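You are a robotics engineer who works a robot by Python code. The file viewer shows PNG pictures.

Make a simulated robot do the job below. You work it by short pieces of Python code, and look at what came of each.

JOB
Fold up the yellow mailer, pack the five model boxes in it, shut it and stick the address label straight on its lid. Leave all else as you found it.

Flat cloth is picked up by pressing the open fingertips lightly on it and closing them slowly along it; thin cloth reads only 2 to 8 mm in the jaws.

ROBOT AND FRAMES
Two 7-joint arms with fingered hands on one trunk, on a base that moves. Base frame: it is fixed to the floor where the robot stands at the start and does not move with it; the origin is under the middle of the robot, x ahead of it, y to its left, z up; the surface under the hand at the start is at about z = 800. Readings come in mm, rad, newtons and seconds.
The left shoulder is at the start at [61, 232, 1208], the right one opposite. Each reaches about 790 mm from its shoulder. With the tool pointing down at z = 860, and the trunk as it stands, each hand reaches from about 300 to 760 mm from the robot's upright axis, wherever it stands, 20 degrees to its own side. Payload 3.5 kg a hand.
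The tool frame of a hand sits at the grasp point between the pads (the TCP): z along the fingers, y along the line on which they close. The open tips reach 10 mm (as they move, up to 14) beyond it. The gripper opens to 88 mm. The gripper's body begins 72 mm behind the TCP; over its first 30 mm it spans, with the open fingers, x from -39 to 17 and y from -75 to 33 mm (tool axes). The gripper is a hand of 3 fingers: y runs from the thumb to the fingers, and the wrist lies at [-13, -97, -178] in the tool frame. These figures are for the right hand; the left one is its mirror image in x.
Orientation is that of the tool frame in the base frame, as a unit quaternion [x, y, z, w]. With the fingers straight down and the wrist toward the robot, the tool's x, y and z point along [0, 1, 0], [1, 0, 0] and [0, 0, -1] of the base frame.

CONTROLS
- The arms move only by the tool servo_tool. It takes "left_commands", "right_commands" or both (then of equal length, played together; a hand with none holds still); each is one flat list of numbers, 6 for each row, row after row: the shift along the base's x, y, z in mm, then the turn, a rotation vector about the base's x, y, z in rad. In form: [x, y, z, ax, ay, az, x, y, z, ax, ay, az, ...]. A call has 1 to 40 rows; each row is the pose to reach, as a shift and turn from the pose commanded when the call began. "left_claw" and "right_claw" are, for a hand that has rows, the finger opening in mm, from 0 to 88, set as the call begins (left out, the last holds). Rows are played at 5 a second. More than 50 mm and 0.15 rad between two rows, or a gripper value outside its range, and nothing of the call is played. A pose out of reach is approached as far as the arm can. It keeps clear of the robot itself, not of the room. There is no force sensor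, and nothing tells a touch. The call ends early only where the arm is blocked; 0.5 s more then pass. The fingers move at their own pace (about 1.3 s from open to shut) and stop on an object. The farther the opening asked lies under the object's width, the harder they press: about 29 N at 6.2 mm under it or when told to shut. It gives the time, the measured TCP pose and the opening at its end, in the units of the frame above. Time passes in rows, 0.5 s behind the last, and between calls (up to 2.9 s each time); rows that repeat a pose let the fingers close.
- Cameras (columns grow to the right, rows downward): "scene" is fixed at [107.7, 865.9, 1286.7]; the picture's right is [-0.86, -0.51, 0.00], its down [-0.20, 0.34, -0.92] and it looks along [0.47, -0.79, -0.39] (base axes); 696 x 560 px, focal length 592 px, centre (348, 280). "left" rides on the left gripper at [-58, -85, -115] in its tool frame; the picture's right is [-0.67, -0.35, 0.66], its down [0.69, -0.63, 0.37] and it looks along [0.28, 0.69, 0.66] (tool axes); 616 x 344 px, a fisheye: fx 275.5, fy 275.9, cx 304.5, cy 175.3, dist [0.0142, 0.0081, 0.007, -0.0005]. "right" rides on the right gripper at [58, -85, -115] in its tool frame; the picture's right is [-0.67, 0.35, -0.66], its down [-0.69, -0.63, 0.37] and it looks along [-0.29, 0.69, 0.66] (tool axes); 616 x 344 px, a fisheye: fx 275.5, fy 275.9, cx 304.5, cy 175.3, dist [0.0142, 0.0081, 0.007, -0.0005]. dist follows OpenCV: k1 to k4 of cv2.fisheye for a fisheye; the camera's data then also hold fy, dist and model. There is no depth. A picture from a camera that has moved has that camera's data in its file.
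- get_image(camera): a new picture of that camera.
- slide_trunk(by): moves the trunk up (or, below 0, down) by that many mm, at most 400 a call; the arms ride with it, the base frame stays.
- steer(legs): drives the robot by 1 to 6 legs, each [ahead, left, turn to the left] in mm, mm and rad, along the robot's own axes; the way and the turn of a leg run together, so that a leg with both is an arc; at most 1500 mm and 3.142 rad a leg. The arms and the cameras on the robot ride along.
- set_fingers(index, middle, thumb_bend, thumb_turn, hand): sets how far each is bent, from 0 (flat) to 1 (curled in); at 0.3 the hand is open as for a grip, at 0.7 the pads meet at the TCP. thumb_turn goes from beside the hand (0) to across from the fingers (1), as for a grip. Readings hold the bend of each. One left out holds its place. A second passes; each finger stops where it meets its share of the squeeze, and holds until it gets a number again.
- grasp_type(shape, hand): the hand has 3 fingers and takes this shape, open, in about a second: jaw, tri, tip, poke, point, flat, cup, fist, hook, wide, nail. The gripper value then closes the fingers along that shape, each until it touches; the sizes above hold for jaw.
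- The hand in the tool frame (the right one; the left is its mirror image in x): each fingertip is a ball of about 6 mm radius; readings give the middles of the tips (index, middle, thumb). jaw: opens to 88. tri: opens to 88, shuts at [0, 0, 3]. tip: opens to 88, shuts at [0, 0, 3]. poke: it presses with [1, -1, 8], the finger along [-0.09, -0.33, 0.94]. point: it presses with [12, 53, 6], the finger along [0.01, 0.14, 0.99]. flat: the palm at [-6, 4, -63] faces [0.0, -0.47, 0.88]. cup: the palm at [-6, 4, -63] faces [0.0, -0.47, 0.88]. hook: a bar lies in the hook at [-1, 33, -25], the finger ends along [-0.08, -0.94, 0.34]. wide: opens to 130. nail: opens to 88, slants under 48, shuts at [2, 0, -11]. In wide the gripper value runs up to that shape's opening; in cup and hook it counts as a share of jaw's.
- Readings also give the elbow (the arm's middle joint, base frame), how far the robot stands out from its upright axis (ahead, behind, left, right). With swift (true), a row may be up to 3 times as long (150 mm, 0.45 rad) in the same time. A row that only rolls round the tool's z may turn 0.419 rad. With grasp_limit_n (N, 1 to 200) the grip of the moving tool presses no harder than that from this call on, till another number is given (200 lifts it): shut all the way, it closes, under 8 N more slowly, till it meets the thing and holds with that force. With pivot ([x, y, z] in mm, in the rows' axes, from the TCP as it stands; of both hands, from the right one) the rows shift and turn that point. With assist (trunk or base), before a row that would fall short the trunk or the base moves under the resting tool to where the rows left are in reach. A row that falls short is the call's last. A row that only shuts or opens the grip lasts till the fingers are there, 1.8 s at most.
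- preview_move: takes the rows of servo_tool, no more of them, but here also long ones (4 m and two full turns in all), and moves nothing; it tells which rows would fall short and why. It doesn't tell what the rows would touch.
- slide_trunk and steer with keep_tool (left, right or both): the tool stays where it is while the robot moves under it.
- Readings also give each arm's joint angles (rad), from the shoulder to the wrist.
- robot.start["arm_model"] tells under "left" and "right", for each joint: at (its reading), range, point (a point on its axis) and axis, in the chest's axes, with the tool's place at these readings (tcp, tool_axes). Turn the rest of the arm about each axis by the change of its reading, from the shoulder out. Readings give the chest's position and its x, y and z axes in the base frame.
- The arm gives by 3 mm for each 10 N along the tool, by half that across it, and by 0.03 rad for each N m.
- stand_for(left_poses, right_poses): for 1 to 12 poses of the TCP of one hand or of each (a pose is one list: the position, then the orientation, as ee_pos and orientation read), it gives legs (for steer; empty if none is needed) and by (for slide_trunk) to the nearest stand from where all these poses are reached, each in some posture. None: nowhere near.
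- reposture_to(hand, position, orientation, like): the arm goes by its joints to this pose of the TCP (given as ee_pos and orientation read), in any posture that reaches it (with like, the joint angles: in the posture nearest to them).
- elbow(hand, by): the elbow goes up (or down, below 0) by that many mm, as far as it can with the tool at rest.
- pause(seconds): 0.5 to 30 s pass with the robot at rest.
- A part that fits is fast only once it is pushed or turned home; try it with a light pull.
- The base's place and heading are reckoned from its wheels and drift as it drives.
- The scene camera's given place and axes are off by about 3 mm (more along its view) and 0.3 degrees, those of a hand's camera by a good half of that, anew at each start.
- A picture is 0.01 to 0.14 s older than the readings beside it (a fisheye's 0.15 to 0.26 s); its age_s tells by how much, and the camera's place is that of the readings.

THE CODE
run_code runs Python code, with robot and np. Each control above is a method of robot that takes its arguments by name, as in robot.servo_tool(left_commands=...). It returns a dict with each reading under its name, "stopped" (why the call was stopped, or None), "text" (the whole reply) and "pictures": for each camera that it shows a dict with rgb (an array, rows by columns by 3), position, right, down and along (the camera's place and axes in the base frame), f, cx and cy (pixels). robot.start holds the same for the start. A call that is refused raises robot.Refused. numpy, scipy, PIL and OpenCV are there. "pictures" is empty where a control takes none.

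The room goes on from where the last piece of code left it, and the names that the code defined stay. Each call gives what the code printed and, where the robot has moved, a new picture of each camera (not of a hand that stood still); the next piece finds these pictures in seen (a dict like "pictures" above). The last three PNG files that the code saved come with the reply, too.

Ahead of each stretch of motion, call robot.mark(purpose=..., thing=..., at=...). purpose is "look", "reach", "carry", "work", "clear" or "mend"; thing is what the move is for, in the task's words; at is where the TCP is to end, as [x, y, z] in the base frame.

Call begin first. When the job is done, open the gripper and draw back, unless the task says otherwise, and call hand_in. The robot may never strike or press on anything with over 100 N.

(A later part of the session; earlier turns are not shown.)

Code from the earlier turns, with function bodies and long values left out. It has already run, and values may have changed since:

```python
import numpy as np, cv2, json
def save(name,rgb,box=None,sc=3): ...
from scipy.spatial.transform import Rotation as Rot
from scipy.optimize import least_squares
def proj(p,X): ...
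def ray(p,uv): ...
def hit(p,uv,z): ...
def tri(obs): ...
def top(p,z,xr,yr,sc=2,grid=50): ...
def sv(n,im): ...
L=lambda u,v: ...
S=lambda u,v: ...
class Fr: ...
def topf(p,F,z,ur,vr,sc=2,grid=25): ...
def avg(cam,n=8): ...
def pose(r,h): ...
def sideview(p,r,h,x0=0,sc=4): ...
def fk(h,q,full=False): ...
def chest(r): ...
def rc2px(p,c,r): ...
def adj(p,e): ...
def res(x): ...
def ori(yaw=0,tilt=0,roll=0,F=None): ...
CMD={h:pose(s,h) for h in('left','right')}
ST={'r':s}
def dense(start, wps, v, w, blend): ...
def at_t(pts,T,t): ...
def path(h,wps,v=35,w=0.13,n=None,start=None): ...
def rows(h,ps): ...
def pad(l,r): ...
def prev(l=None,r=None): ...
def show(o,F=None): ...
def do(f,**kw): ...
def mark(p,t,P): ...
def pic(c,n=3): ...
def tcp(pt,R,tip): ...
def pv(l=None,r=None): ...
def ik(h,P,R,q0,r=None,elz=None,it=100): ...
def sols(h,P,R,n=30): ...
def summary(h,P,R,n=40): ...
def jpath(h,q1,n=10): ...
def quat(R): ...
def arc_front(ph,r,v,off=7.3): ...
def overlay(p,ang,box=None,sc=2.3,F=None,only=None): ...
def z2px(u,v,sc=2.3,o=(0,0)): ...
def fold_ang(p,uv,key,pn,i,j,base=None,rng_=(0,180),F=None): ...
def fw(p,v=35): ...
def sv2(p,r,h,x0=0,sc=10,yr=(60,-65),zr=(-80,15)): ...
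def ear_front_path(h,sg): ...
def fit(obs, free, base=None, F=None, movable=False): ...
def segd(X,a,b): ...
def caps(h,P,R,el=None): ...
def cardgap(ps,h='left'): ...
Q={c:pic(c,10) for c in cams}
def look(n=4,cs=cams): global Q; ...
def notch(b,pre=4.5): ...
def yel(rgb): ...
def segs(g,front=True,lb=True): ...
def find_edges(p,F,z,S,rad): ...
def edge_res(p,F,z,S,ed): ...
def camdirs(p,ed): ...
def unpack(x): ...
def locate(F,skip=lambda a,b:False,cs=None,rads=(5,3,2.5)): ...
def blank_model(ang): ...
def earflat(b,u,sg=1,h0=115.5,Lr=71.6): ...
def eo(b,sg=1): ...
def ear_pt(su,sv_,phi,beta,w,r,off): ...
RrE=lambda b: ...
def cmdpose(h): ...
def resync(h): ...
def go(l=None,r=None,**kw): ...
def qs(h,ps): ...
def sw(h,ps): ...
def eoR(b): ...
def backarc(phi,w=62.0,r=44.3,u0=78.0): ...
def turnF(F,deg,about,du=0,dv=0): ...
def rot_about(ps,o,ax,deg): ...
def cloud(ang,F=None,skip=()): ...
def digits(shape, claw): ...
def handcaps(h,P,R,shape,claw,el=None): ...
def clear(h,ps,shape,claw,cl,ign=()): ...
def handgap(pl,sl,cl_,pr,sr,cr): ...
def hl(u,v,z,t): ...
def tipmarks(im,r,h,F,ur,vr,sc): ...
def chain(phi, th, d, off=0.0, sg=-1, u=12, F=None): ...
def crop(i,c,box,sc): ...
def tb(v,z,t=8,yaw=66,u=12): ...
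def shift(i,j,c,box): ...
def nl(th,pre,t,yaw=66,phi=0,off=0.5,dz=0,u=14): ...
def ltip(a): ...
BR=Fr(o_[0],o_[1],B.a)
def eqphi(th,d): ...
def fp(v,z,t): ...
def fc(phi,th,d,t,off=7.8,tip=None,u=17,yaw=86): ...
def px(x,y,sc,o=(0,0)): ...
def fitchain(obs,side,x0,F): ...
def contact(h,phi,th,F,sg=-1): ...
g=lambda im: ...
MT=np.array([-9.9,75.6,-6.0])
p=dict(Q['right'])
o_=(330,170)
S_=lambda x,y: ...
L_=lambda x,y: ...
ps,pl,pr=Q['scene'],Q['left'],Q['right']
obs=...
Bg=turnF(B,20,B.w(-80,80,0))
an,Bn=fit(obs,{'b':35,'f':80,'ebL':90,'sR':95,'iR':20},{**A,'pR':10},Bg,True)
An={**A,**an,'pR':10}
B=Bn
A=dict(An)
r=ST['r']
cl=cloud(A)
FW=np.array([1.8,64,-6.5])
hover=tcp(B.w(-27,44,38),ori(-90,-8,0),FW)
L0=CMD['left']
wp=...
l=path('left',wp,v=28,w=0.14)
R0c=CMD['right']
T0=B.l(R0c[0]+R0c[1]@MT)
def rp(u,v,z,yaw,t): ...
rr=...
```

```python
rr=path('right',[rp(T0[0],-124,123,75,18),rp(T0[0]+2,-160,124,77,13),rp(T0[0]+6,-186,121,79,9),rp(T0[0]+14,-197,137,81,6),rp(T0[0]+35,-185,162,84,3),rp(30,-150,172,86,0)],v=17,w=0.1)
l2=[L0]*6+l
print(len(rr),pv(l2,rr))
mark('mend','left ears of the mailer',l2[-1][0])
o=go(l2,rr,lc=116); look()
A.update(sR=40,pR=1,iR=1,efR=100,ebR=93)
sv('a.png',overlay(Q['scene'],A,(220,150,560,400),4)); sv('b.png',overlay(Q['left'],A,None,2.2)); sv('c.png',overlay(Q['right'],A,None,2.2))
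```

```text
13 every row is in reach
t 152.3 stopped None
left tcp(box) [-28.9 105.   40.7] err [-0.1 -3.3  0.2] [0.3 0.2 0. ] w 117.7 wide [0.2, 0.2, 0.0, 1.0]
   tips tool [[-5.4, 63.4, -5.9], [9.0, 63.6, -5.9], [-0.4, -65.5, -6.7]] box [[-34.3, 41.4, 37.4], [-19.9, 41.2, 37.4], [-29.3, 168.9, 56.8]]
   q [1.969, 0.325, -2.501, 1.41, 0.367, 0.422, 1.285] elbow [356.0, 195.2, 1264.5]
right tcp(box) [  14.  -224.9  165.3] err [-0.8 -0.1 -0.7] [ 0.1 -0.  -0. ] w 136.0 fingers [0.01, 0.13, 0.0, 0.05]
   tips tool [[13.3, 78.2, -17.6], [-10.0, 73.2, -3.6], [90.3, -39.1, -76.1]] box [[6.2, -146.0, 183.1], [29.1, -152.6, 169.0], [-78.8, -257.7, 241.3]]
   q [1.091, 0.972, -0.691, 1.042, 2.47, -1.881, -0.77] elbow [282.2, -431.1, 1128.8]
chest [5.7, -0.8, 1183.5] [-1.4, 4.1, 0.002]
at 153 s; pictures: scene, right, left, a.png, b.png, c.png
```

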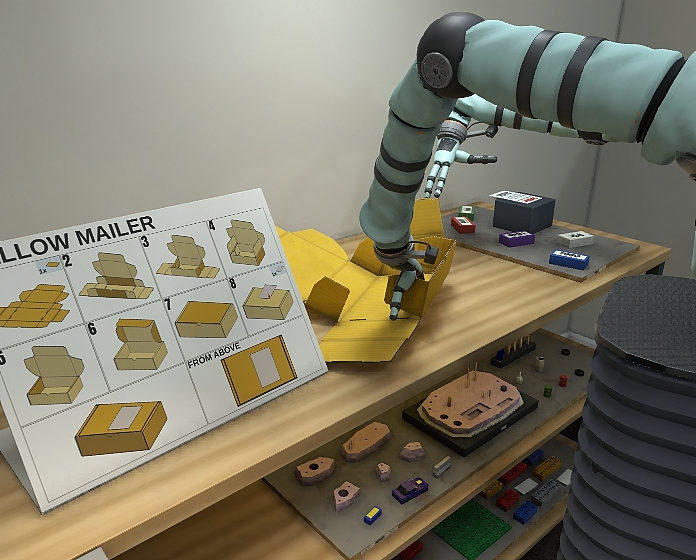

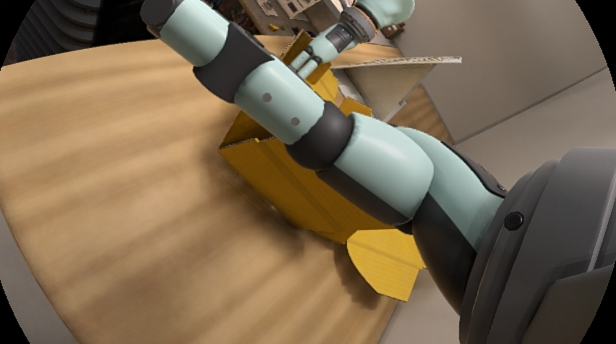

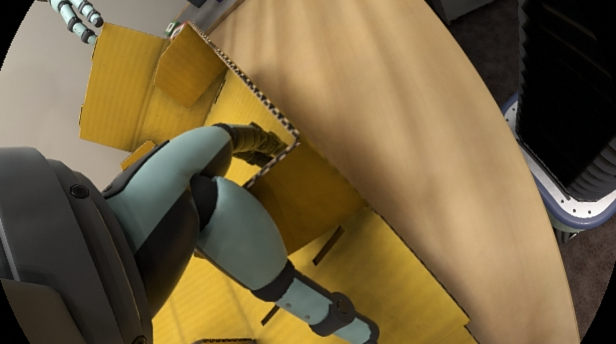

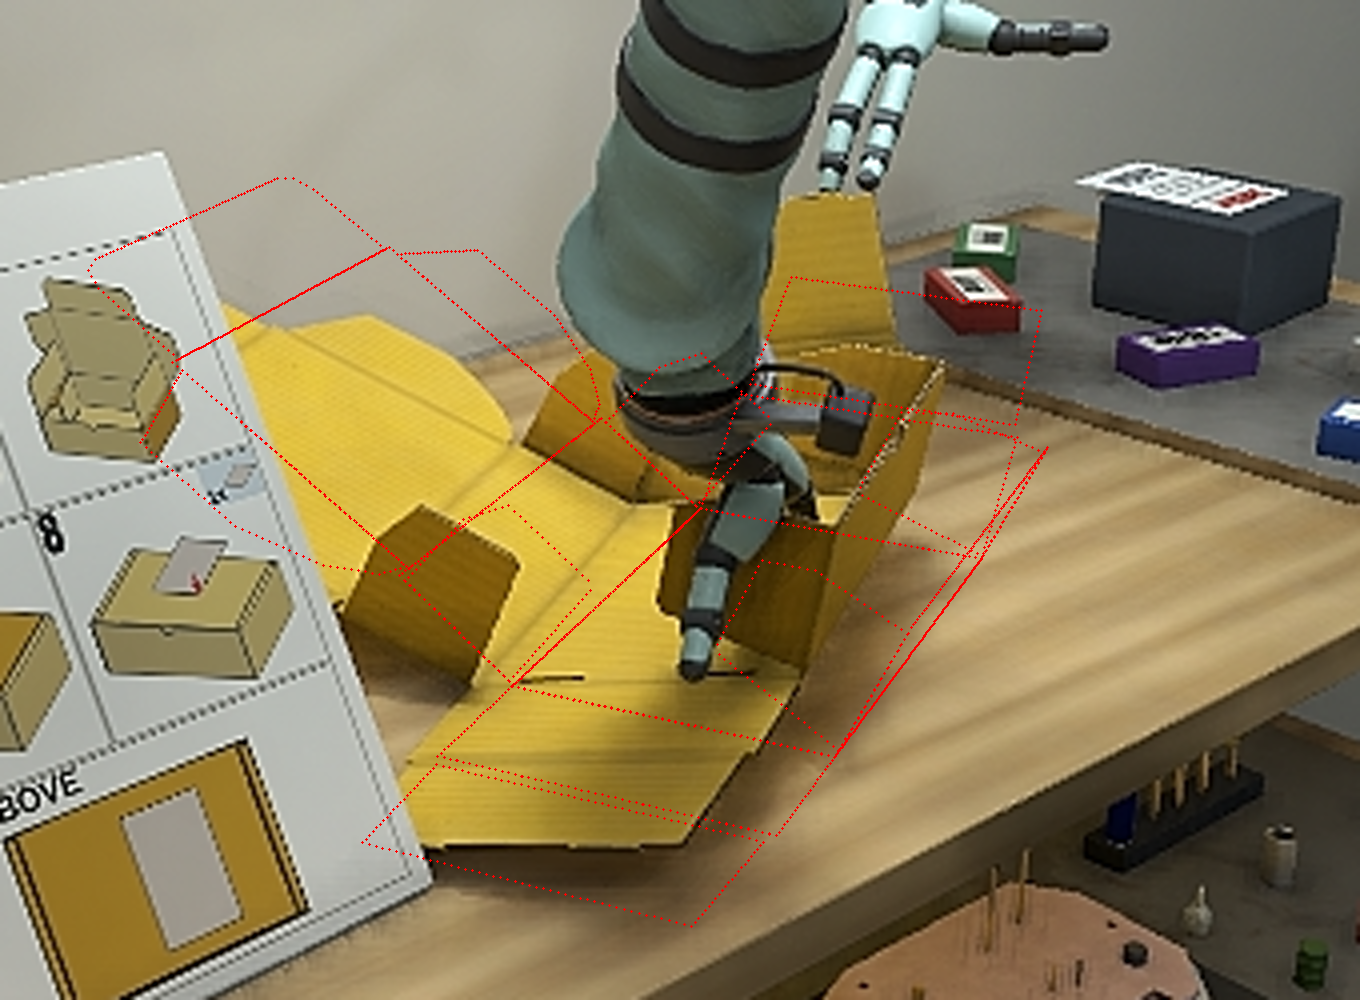

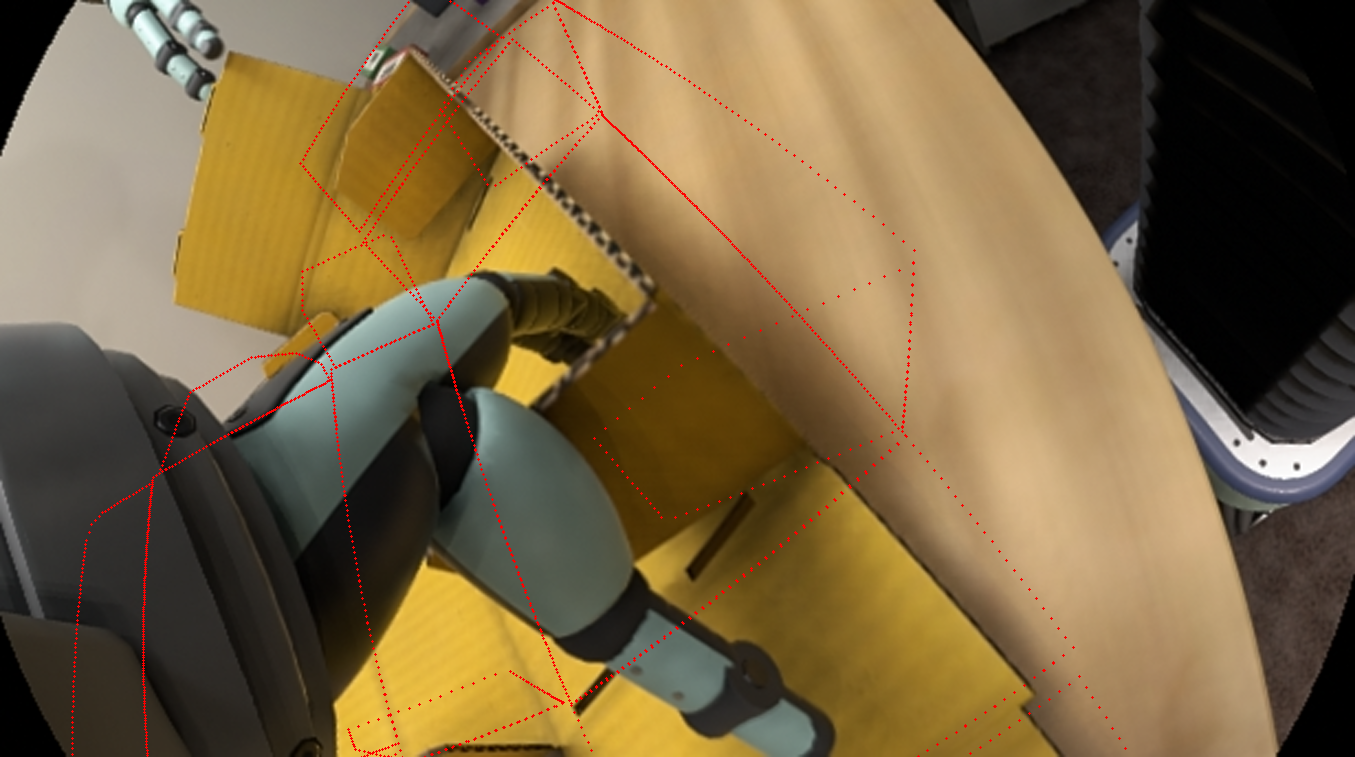

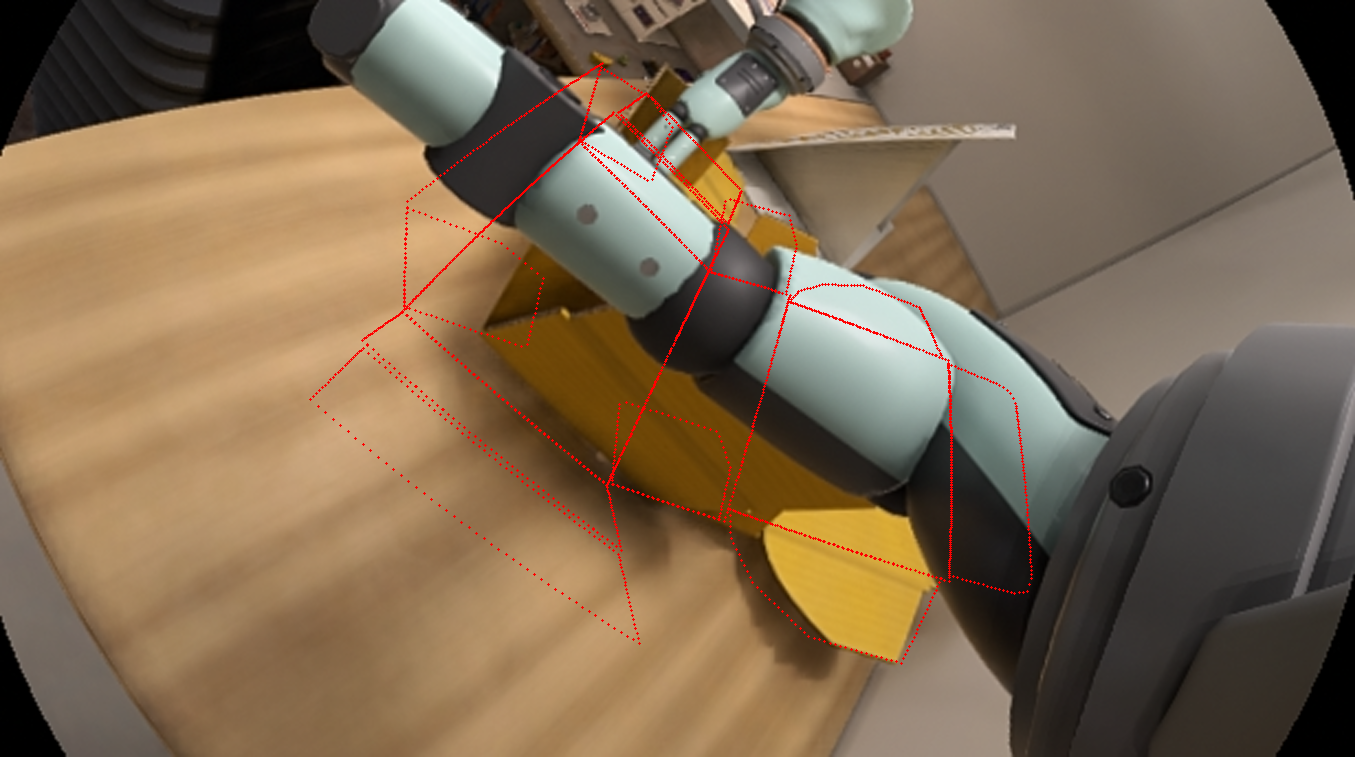

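```python
class F3:
    def __init__(s,F,pitch=0,roll=0,pv_=(77,0,0)):
        Rl=Rot.from_euler('y',np.radians(pitch)).as_matrix()@Rot.from_euler('x',np.radians(roll)).as_matrix(); c=np.array(pv_,float)
        s.R=F.R@Rl; s.o=F.w(c)-s.R@c; s.a=F.a
    def w(s,*p):
        p=np.array(p[0] if len(p)==1 else p,float); return s.o+p@s.R.T
    def l(s,X): return (np.array(X)-s.o)@s.R
def fit3(obs,free,base,F,pitch=0):
    keys=list(free)
    def mk(x): return F3(Fr(F.o[0]+x[-4],F.o[1]+x[-3],F.a+np.radians(x[-2])),x[-1])
    def rs(x):
        m=blank_model({**base,**dict(zip(keys,x))}); G=mk(x); return np.concatenate([proj(p,G.w(m[pn][i]))-uv for p,uv,pn,i in obs])
    o=least_squares(rs,[free[k] for k in keys]+[0,0,0,pitch]); x=o.x
    print({k:round(float(v),1) for k,v in zip(keys,x)},np.round(x[-4:],1),'res',np.round(o.fun,1))
    return dict(zip(keys,x)),Fr(F.o[0]+x[-4],F.o[1]+x[-3],F.a+np.radians(x[-2])),x[-1]
ps,pl,pr=Q['scene'],Q['left'],Q['right']; S_=lambda x,y:px(x,y,4,(220,150))
obs=[(ps,S_(472,686),'base',2),(ps,S_(805,668),'base',1),(ps,S_(632,500),'base',3),(ps,S_(683,845),'iL',1),(pl,L_(1033,690),'sL',1),(pl,L_(822,460),'base',1),(pr,L_(484,328),'base',0),
 (ps,S_(523,440),'b',1),(ps,S_(345,612),'b',2),(ps,S_(420,505),'ebL',3),(ps,S_(945,360),'f',1),(ps,S_(832,530),'f',2),(pl,L_(655,285),'f',2),(pl,L_(412,47),'f',1),
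 (pl,L_(228,52),'iR',1),(pl,L_(176,302),'iR',2),(ps,S_(873,195),'iR',1),(pr,L_(568,312),'sR',1)]
an,Bn,pit=fit3(obs,{'b':35,'f':70,'ebL':90,'sR':80,'iR':0},{**A,'pR':0},B,15)
print(Bn.o,np.degrees(Bn.a)); An={**A,**an,'pR':0}; G3=F3(Bn,pit)
sv('a.png',overlay(ps,An,(220,150,560,400),4,G3)); sv('b.png',overlay(pl,An,None,2.2,G3))
r=ST['r']
for h in('left','right'):
    P,R=pose(r,h); print(h,np.round([G3.l(P+R@np.array(t)) for t in r[h+'_fingertips']],1),np.round([Bn.l(P+R@np.array(t)) for t in r[h+'_fingertips']],1))
contact('right',an['sR'],an['iR'],G3)
sv('c.png',np.hstack([crop(i,'scene',(240,170,350,400),4) for i in (22,-1)]))
```

```text
{'b': 36.5, 'f': 67.8, 'ebL': 86.8, 'sR': 75.0, 'iR': 1.9} [22.7  9.2  5.5 12.9] res [ 0.6  1.8 -0.7  2.2 -0.5  1.9  1.7  0.9  0.   1.8 -3.5 -3.8 -0.6  0.6
 -2.4  0.7 -1.3  0.1  1.7  1.7 -0.5 -1.1  1.8 -1.3  1.5  2.  -1.3 -1.9
  0.2 -0.6 -0.1 -0.1 -1.1 -1.  -0.9 -0.6]
[548.55112716 -76.70015728 800.        ] 10.325507610605872
left [[-59.2  39.5   7.2]
 [-45.2  38.   10.3]
 [-46.7 165.9  29.9]] [[-54.2  39.5  37.4]
 [-39.9  38.   37.4]
 [-36.9 165.9  56.8]]
right [[ -69.9 -150.9  154.1]
 [ -45.2 -159.6  145.4]
 [-175.9 -253.9  189.6]] [[ -31.8 -150.9  183.1]
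 [  -9.6 -159.6  169. ]
 [-127.2 -253.9  241.3]]
d 76.4 off -4.7
d 69.9 off 5.8
d 134.2 off 87.8
at 153 s; pictures: a.png, b.png, c.png
```

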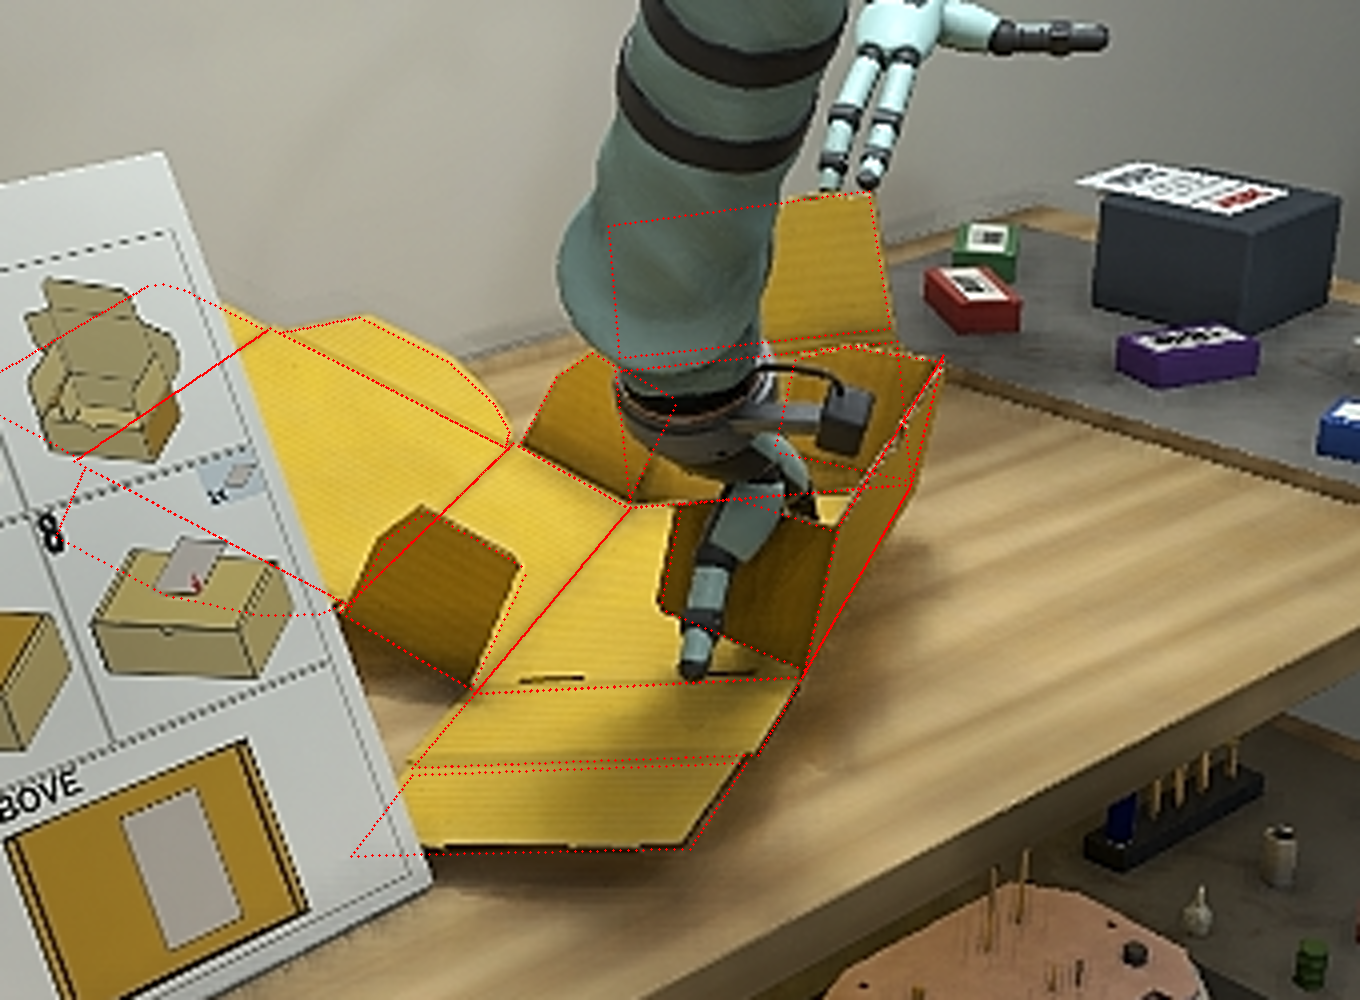

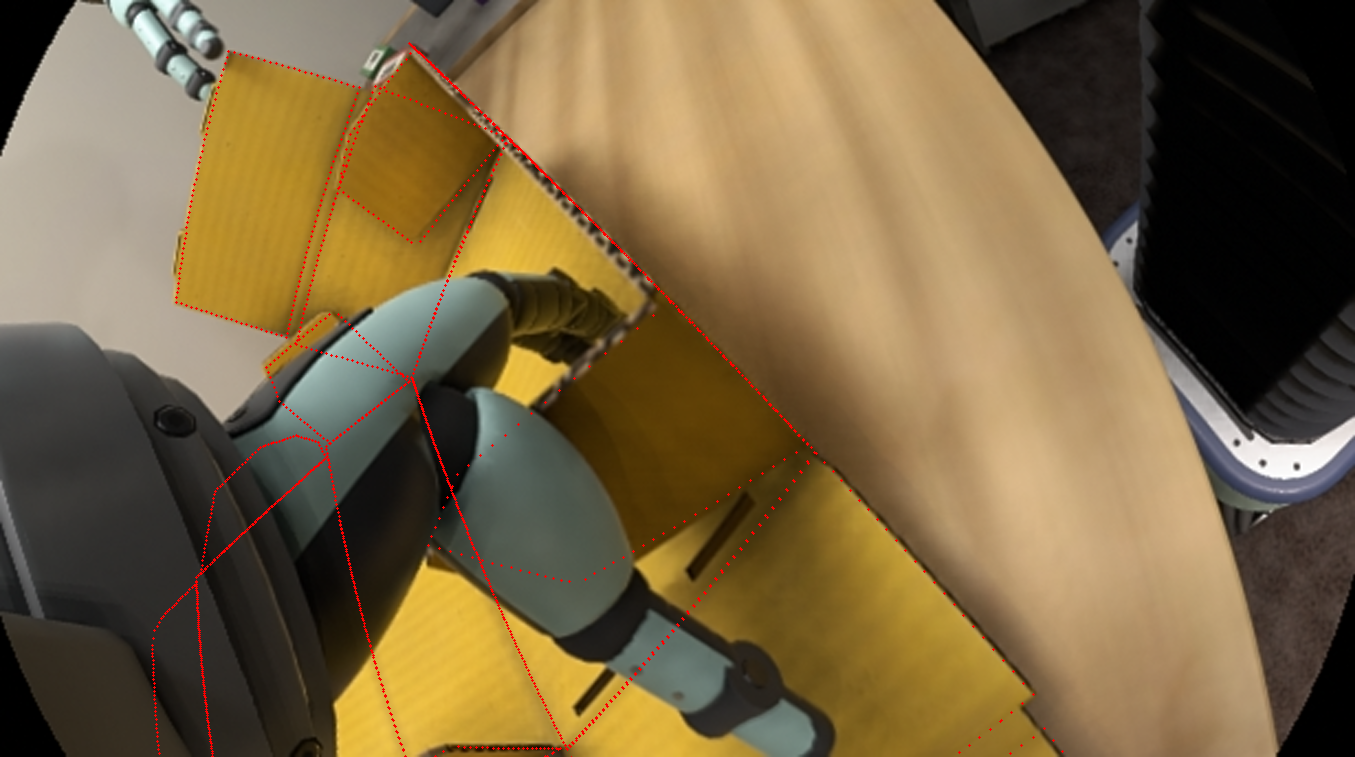

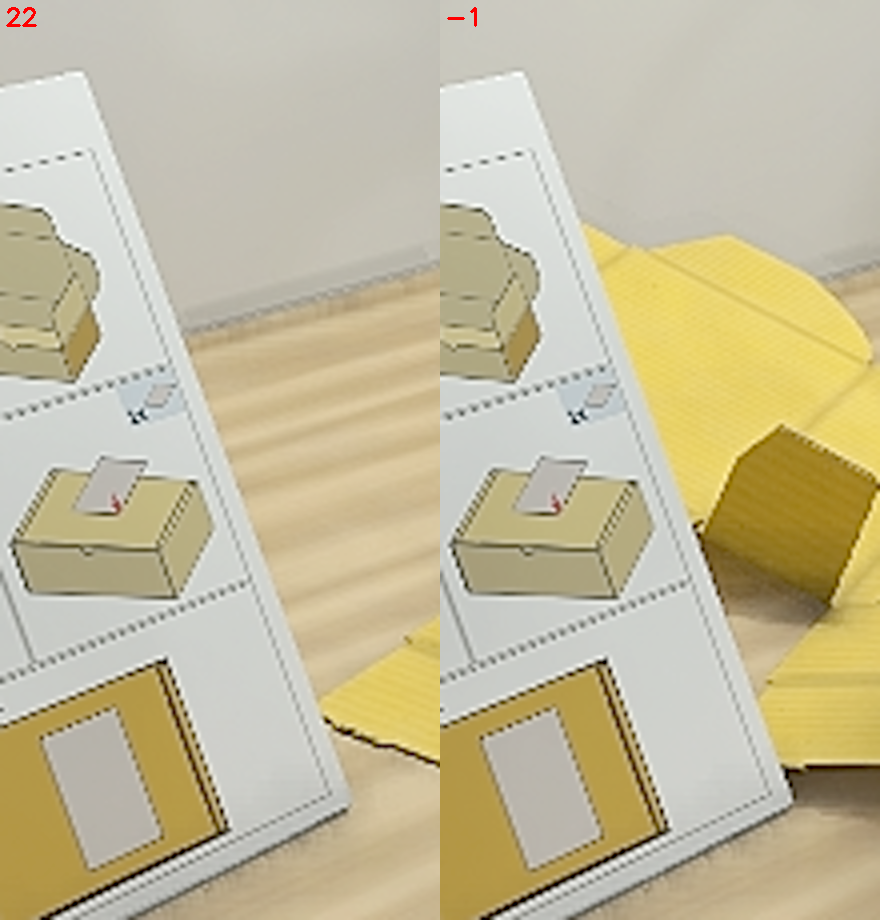

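```python
B=Bn; A=dict(An)
FW=np.array([1.8,63.5,-5.9]); L0=CMD['left']; f0=B.l(L0[0]+L0[1]@FW); print(f0)
def lf(F,u,v,z,t,yaw=-90): return tcp(F.w(u,v,z),ori(yaw,t,0,F),FW)
Bt=Fr(497,-118,np.radians(0))
def lerpF(F,G,k): return Fr(*(F.o[:2]*(1-k)+G.o[:2]*k),F.a*(1-k)+G.a*k)
l=[lf(B,f0[0]-1,f0[1],31,-9,-95),lf(B,f0[0]-2.5,f0[1],21,-10,-94),lf(B,f0[0]-4,f0[1],11,-11,-93),lf(B,f0[0]-4.5,f0[1],5,-11.5,-92),lf(B,f0[0]-4.5,f0[1],3.2,-11.5,-92)]
l+=[lf(lerpF(B,Bt,k),f0[0]-4.5,f0[1],3.2,-11.5,-92) for k in (0.05,0.15,0.3,0.45,0.6,0.75,0.88,0.96,1)]
print(pv(l),cardgap(l),sw('left',l))
mark('mend','mailer blank',l[-1][0])
o=go(l); look(); B=Bt
A.update(sR=50)
sv('a.png',overlay(Q['scene'],A,(220,150,560,400),4)); sv('b.png',overlay(Q['left'],A,None,2.2)); sv('c.png',overlay(Q['right'],A,None,2.2))
```

```text
[-46.58703154  41.98307326  37.47542571]
every row is in reach (np.float64(119.44972823919443), 'fore', 0) [489. 490. 491. 492. 492. 492. 491. 489. 488. 487. 486. 485. 485. 484.]
t 156.1 stopped None
left tcp(box) [-86.7  78.2  15. ] err [ 2.3 -3.2  4.9] [-1.2 -0.2  0.7] w 116.9 wide [0.2, 0.2, 0.0, 1.0]
   tips tool [[-5.4, 63.4, -5.9], [8.2, 65.2, -6.1], [-0.4, -65.5, -6.7]] box [[-104.8, 17.2, 9.4], [-91.8, 12.7, 9.4], [-74.5, 140.3, 33.3]]
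   q [1.934, 0.25, -2.426, 1.447, 0.182, 0.307, 1.452] elbow [352.4, 173.8, 1249.1]
right tcp(box) [ -31.3 -230.5  166.6] err [-0.5 -0.4  0.6] [ 0.2 -0.   0.1] w 135.9 fingers [0.01, 0.12, 0.0, 0.05]
   tips tool [[14.9, 78.9, -18.8], [-8.0, 74.8, -5.3], [90.3, -39.1, -76.1]] box [[-33.1, -150.3, 185.7], [-11.2, -158.1, 172.2], [-126.8, -254.6, 242.5]]
   q [1.093, 0.972, -0.691, 1.04, 2.47, -1.883, -0.77] elbow [283.1, -430.0, 1126.5]
chest [4.9, -2.0, 1184.1] [-1.4, 4.1, 0.002]
at 156 s; pictures: scene, left, a.png, b.png, c.png
```

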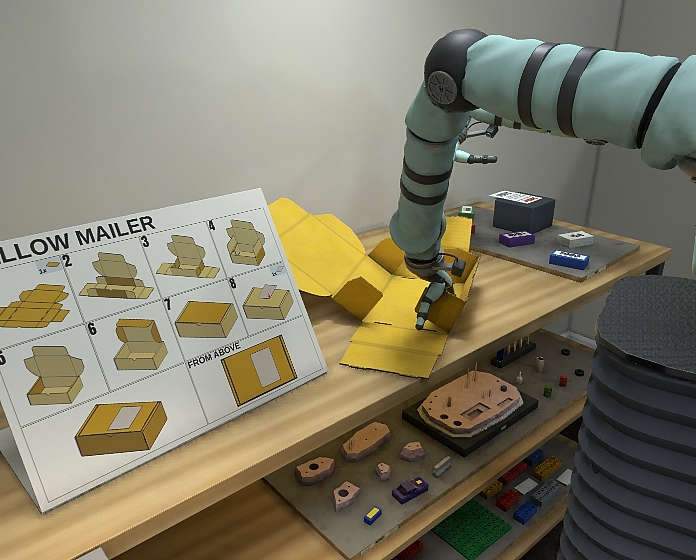

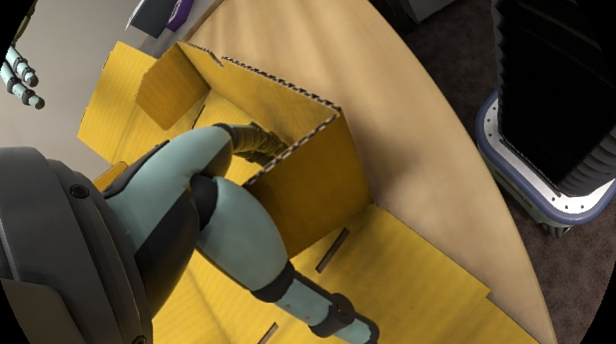

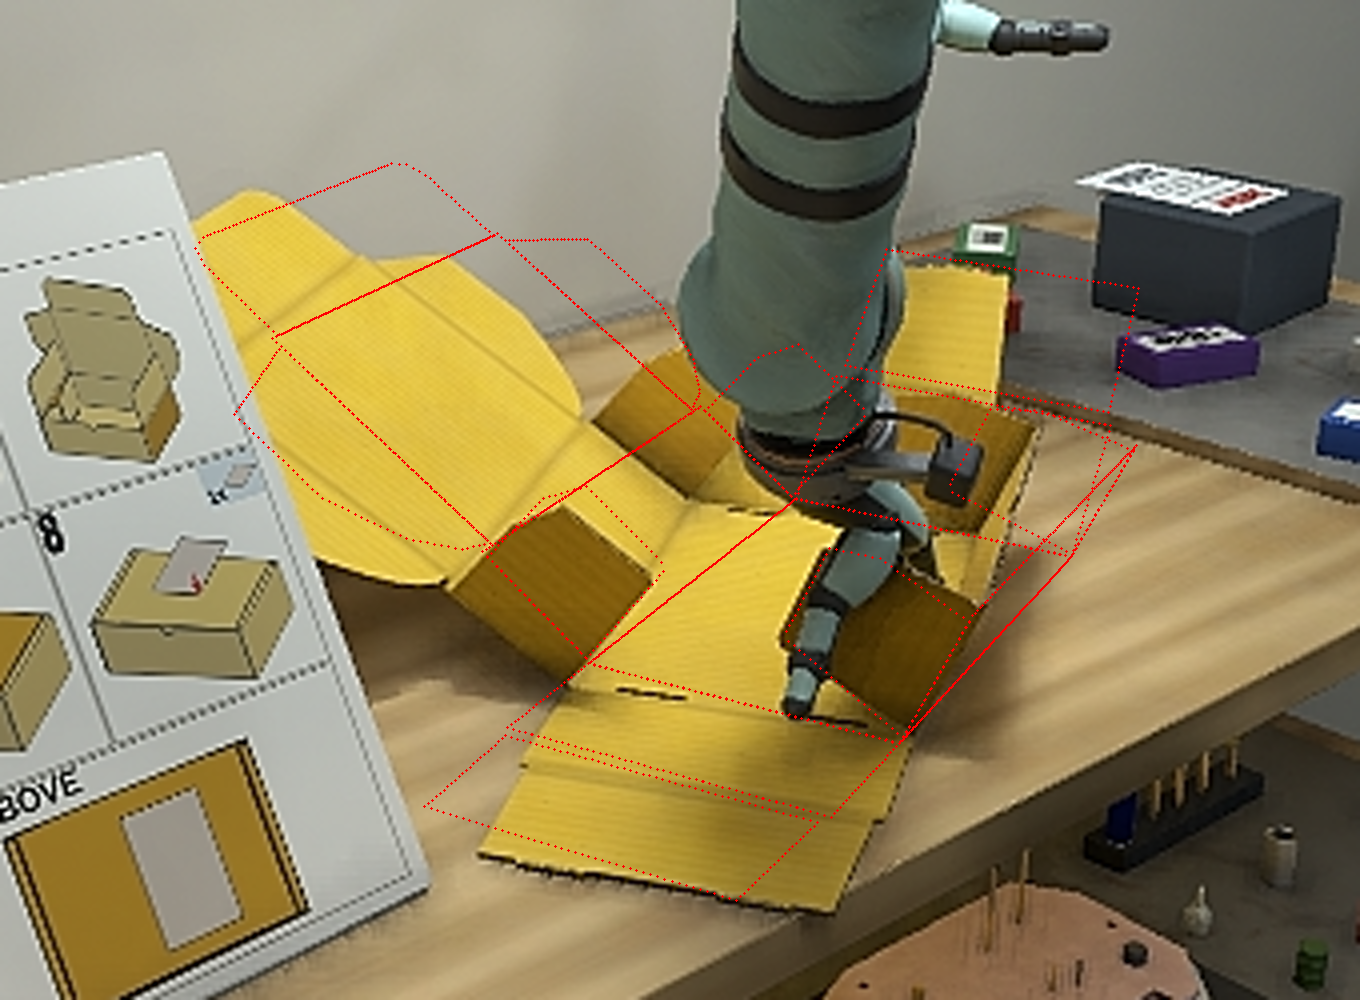

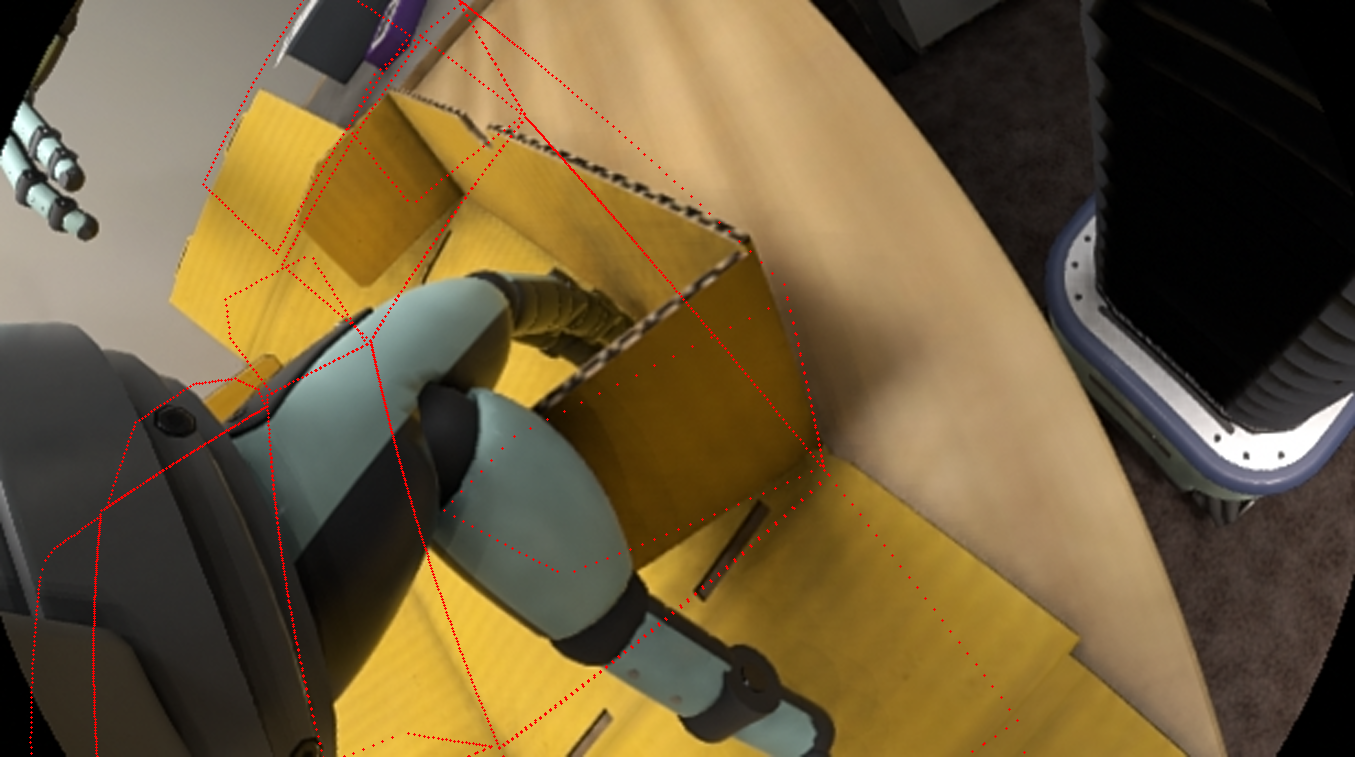

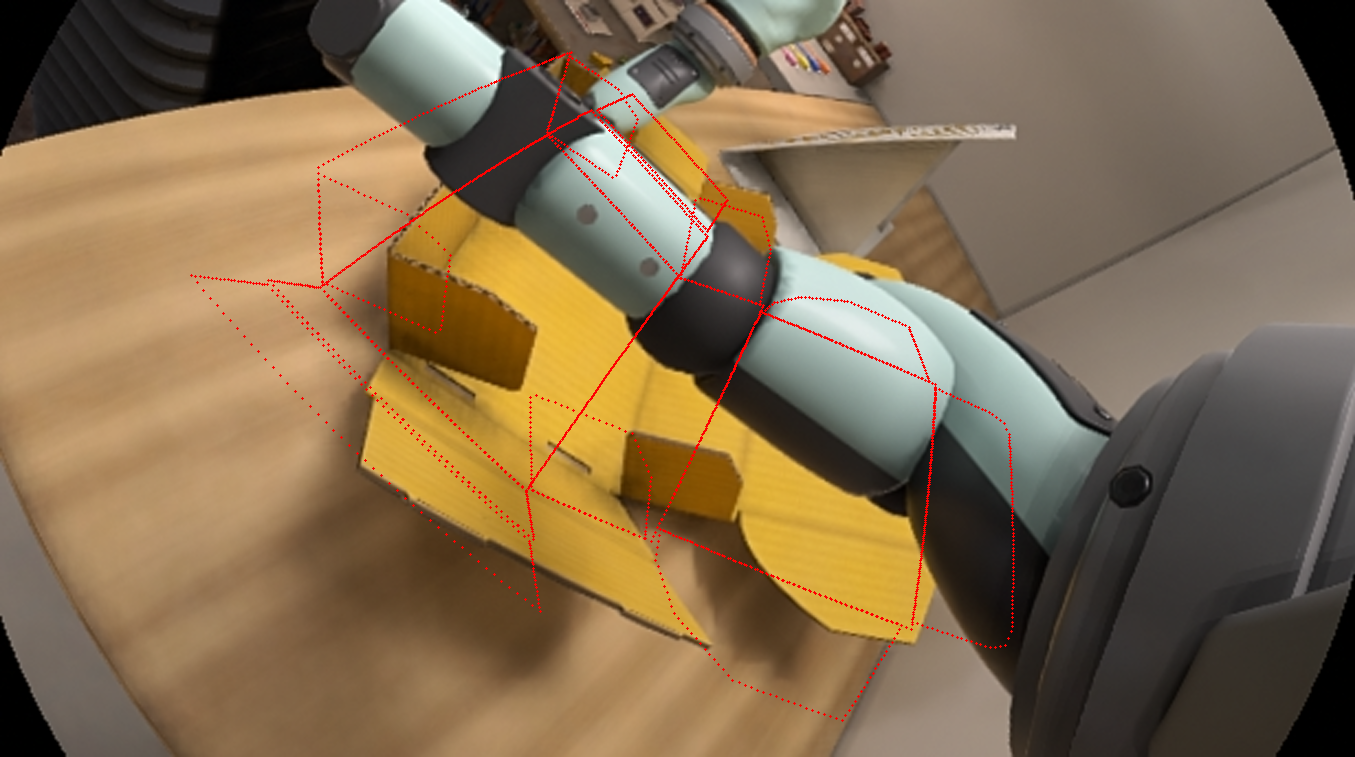

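```python
ps,pl,pr=Q['scene'],Q['left'],Q['right']
obs=[(ps,S_(570,686),'base',2),(ps,S_(910,735),'base',1),(ps,S_(690,500),'base',3),(pl,L_(1078,638),'sL',1),(pl,L_(828,452),'base',1),(pl,L_(463,195),'base',0),(pr,L_(390,350),'base',0),(pr,L_(620,495),'base',3),
 (ps,S_(592,420),'b',1),(ps,S_(447,583),'b',2),(ps,S_(568,505),'ebL',3),(ps,S_(1037,425),'f',1),(ps,S_(978,605),'f',2),(pl,L_(750,240),'f',2),(pl,L_(388,90),'f',1),
 (pr,L_(365,390),'sR',1),(pr,L_(628,432),'ebR',2),(pr,L_(727,452),'ebR',3),(pr,L_(535,327),'efR',3)]
an,Bn,pit=fit3(obs,{'b':35,'f':70,'ebL':90,'sR':50,'ebR':92,'efR':100},{**A,'pR':0},turnF(B,14,B.w(-60,40,0)),0)
print(Bn.o,np.degrees(Bn.a)); A={**A,**an,'pR':0,'iR':0}; B=Bn
sv('a.png',overlay(pr,A,None,2.2)); sv('b.png',overlay(pl,A,None,2.2))
r=ST['r']
for h in('left','right'):
    P,R=pose(r,h); print(h,np.round(B.l(P),1),np.round([B.l(P+R@np.array(t)) for t in r[h+'_fingertips']],1),'yaw',np.degrees(np.arctan2(R[1,1],R[0,1])-B.a))
for p in [(265,-375,800),(740,-505,800),(532,203,800),(470,440,800),(306,-60,800)]: print(np.round(B.l(np.array(p,float))))
```

```text
{'b': 36.1, 'f': 68.7, 'ebL': 92.0, 'sR': 45.8, 'ebR': 88.7, 'efR': 94.8} [13.3  1.1 -0.7  0.1] res [-0.   1.8  0.1  1.4 -0.3  1.2 -0.5  0.6 -0.   0.1  2.1  0.4 -0.9  0.8
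 -2.7 -0.1 -2.   0.1  0.   1.9  0.6  0.5  0.3 -0.6  1.4  0.1 -0.3 -0.
 -1.  -0.9  1.4  0.9  0.5 -0.4 -1.6  0.2  0.1  0. ]
[ 518.22966808 -101.20752888  800.        ] 13.276652250870562
left [-47.5  99.5  15. ] [[-68.6  39.4   9.4]
 [-55.9  34.3   9.4]
 [-32.1 160.8  33.3]] yaw -104.50016459880649
right [  -8.  -211.7  166.6] [[  -5.6 -131.5  185.7]
 [  15.9 -140.4  172.2]
 [-104.6 -230.9  242.5]] yaw 77.64006433160554
[-309. -208.    0.]
[ 123. -444.    0.]
[ 83. 293.   0.]
[ 77. 538.   0.]
[-197.   89.    0.]
at 156 s; pictures: a.png, b.png
```

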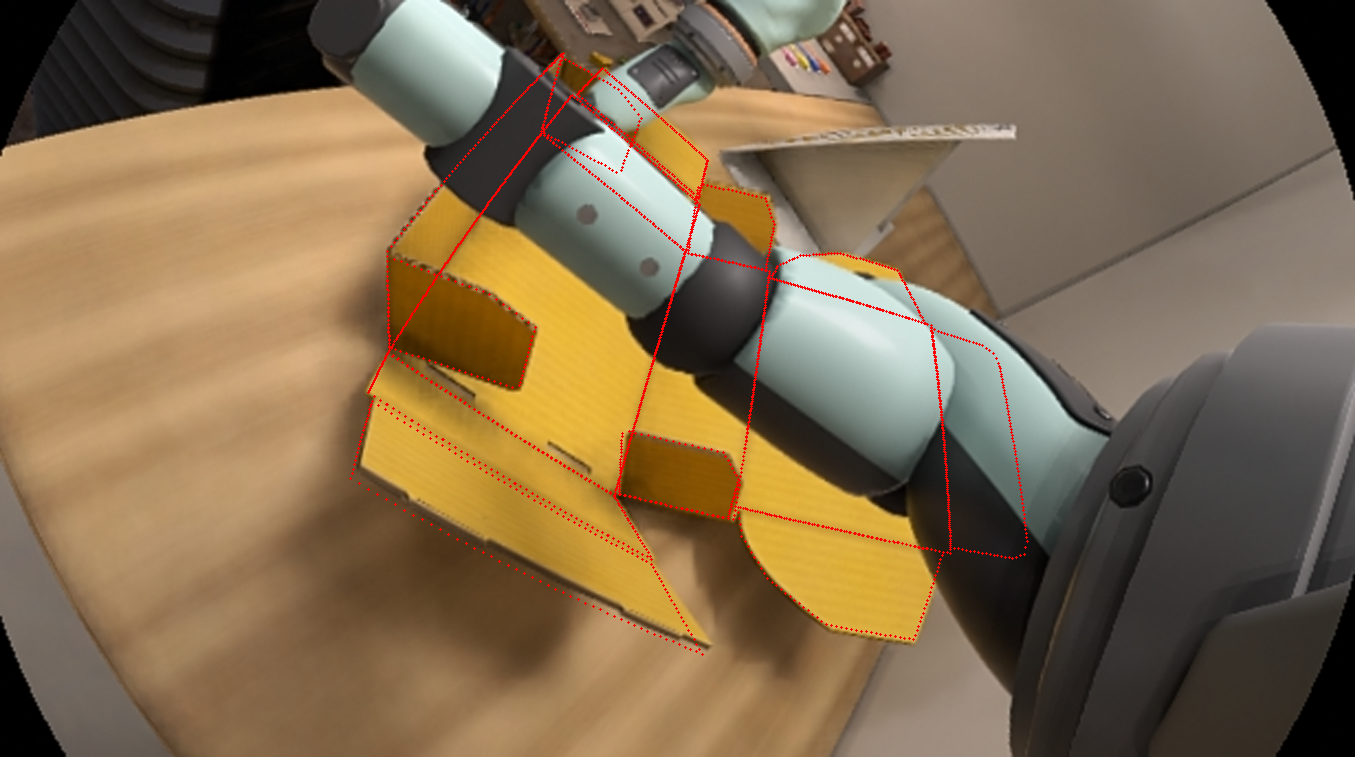

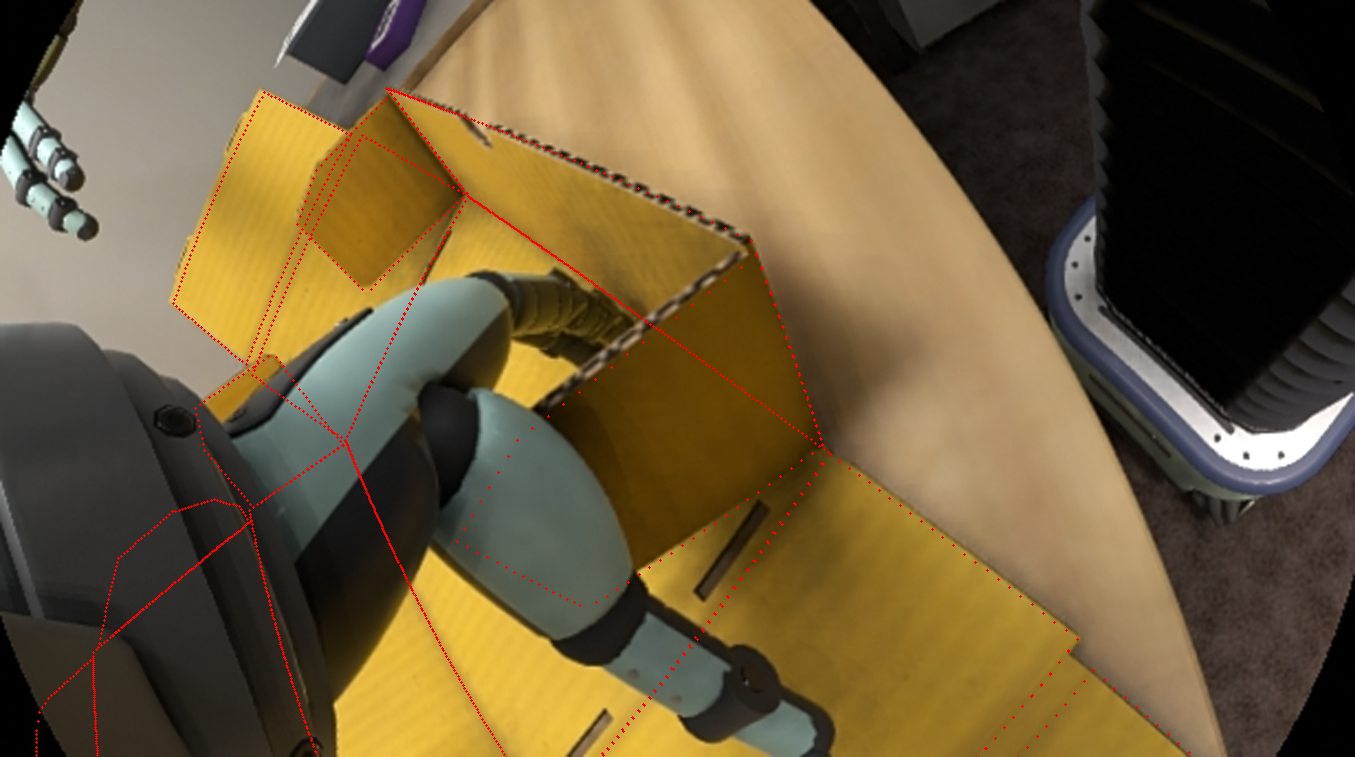

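```python
def lt(u,v,zf,t,yaw,F=None):
    F=F or B; R=ori(yaw,t,0,F); P=F.w(u,v,0); P[2]=800+zf-(R@FW)[2]; return (P,R)
print(np.round(B.l(CMD['left'][0]),1))
l=[lt(-47,102.5,8,-10,-104),lt(-42,103,11,-8.5,-103),lt(-36,104,11.5,-6.5,-101),lt(-30,105,11.5,-4.3,-99),lt(-24.5,106,11.5,-2.2,-97),lt(-21.5,107,11,-0.3,-95.5),lt(-20,107.5,7.5,0.3,-95),lt(-20,107.5,4,0.5,-95),lt(-20,107.5,2.5,0.5,-95)]
print(pv(l),cardgap(l),sw('left',l))
mark('work','front wall of the mailer',l[-1][0])
o=go(l); look()
A.update(f=88,efL=102)
sv('a.png',overlay(Q['scene'],A,(220,150,560,400),4)); sv('b.png',overlay(Q['left'],A,None,2.2)); sv('c.png',overlay(Q['right'],A,None,2.2))
```

```text
[-49.6 102.8  10.1]
every row is in reach (np.float64(112.11905259985278), 'fore', 8) [483. 484. 485. 486. 487. 486. 488. 490. 490.]
t 158.3 stopped None
left tcp(box) [-19.5 107.4   1.3] err [ 0.5 -0.1  5.3] [-0.5 -0.2  0.1] w 116.5 wide [0.2, 0.2, 0.0, 1.0]
   tips tool [[-5.4, 63.4, -5.9], [8.6, 65.6, -5.0], [-0.4, -65.5, -6.7]] box [[-30.3, 44.8, 8.2], [-16.6, 41.4, 7.4], [-14.3, 172.8, 6.9]]
   q [1.716, 0.456, -2.238, 1.424, 0.202, 0.215, 1.339] elbow [366.8, 248.6, 1200.4]
right tcp(box) [  -8.9 -210.5  166. ] err [-1.4  0.8  0. ] [ 0.2 -0.1  0.1] w 136.0 fingers [0.0, 0.12, 0.0, 0.05]
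   tips tool [[14.3, 79.7, -18.7], [-8.0, 74.8, -5.3], [90.3, -39.1, -76.1]] box [[-5.8, -129.6, 185.0], [14.9, -139.1, 171.6], [-105.5, -229.6, 241.9]]
   q [1.093, 0.97, -0.691, 1.037, 2.47, -1.883, -0.771] elbow [283.1, -430.0, 1126.5]
chest [3.6, -0.9, 1183.7] [-1.4, 4.1, 0.002]
at 158 s; pictures: scene, left, a.png, b.png, c.png
```

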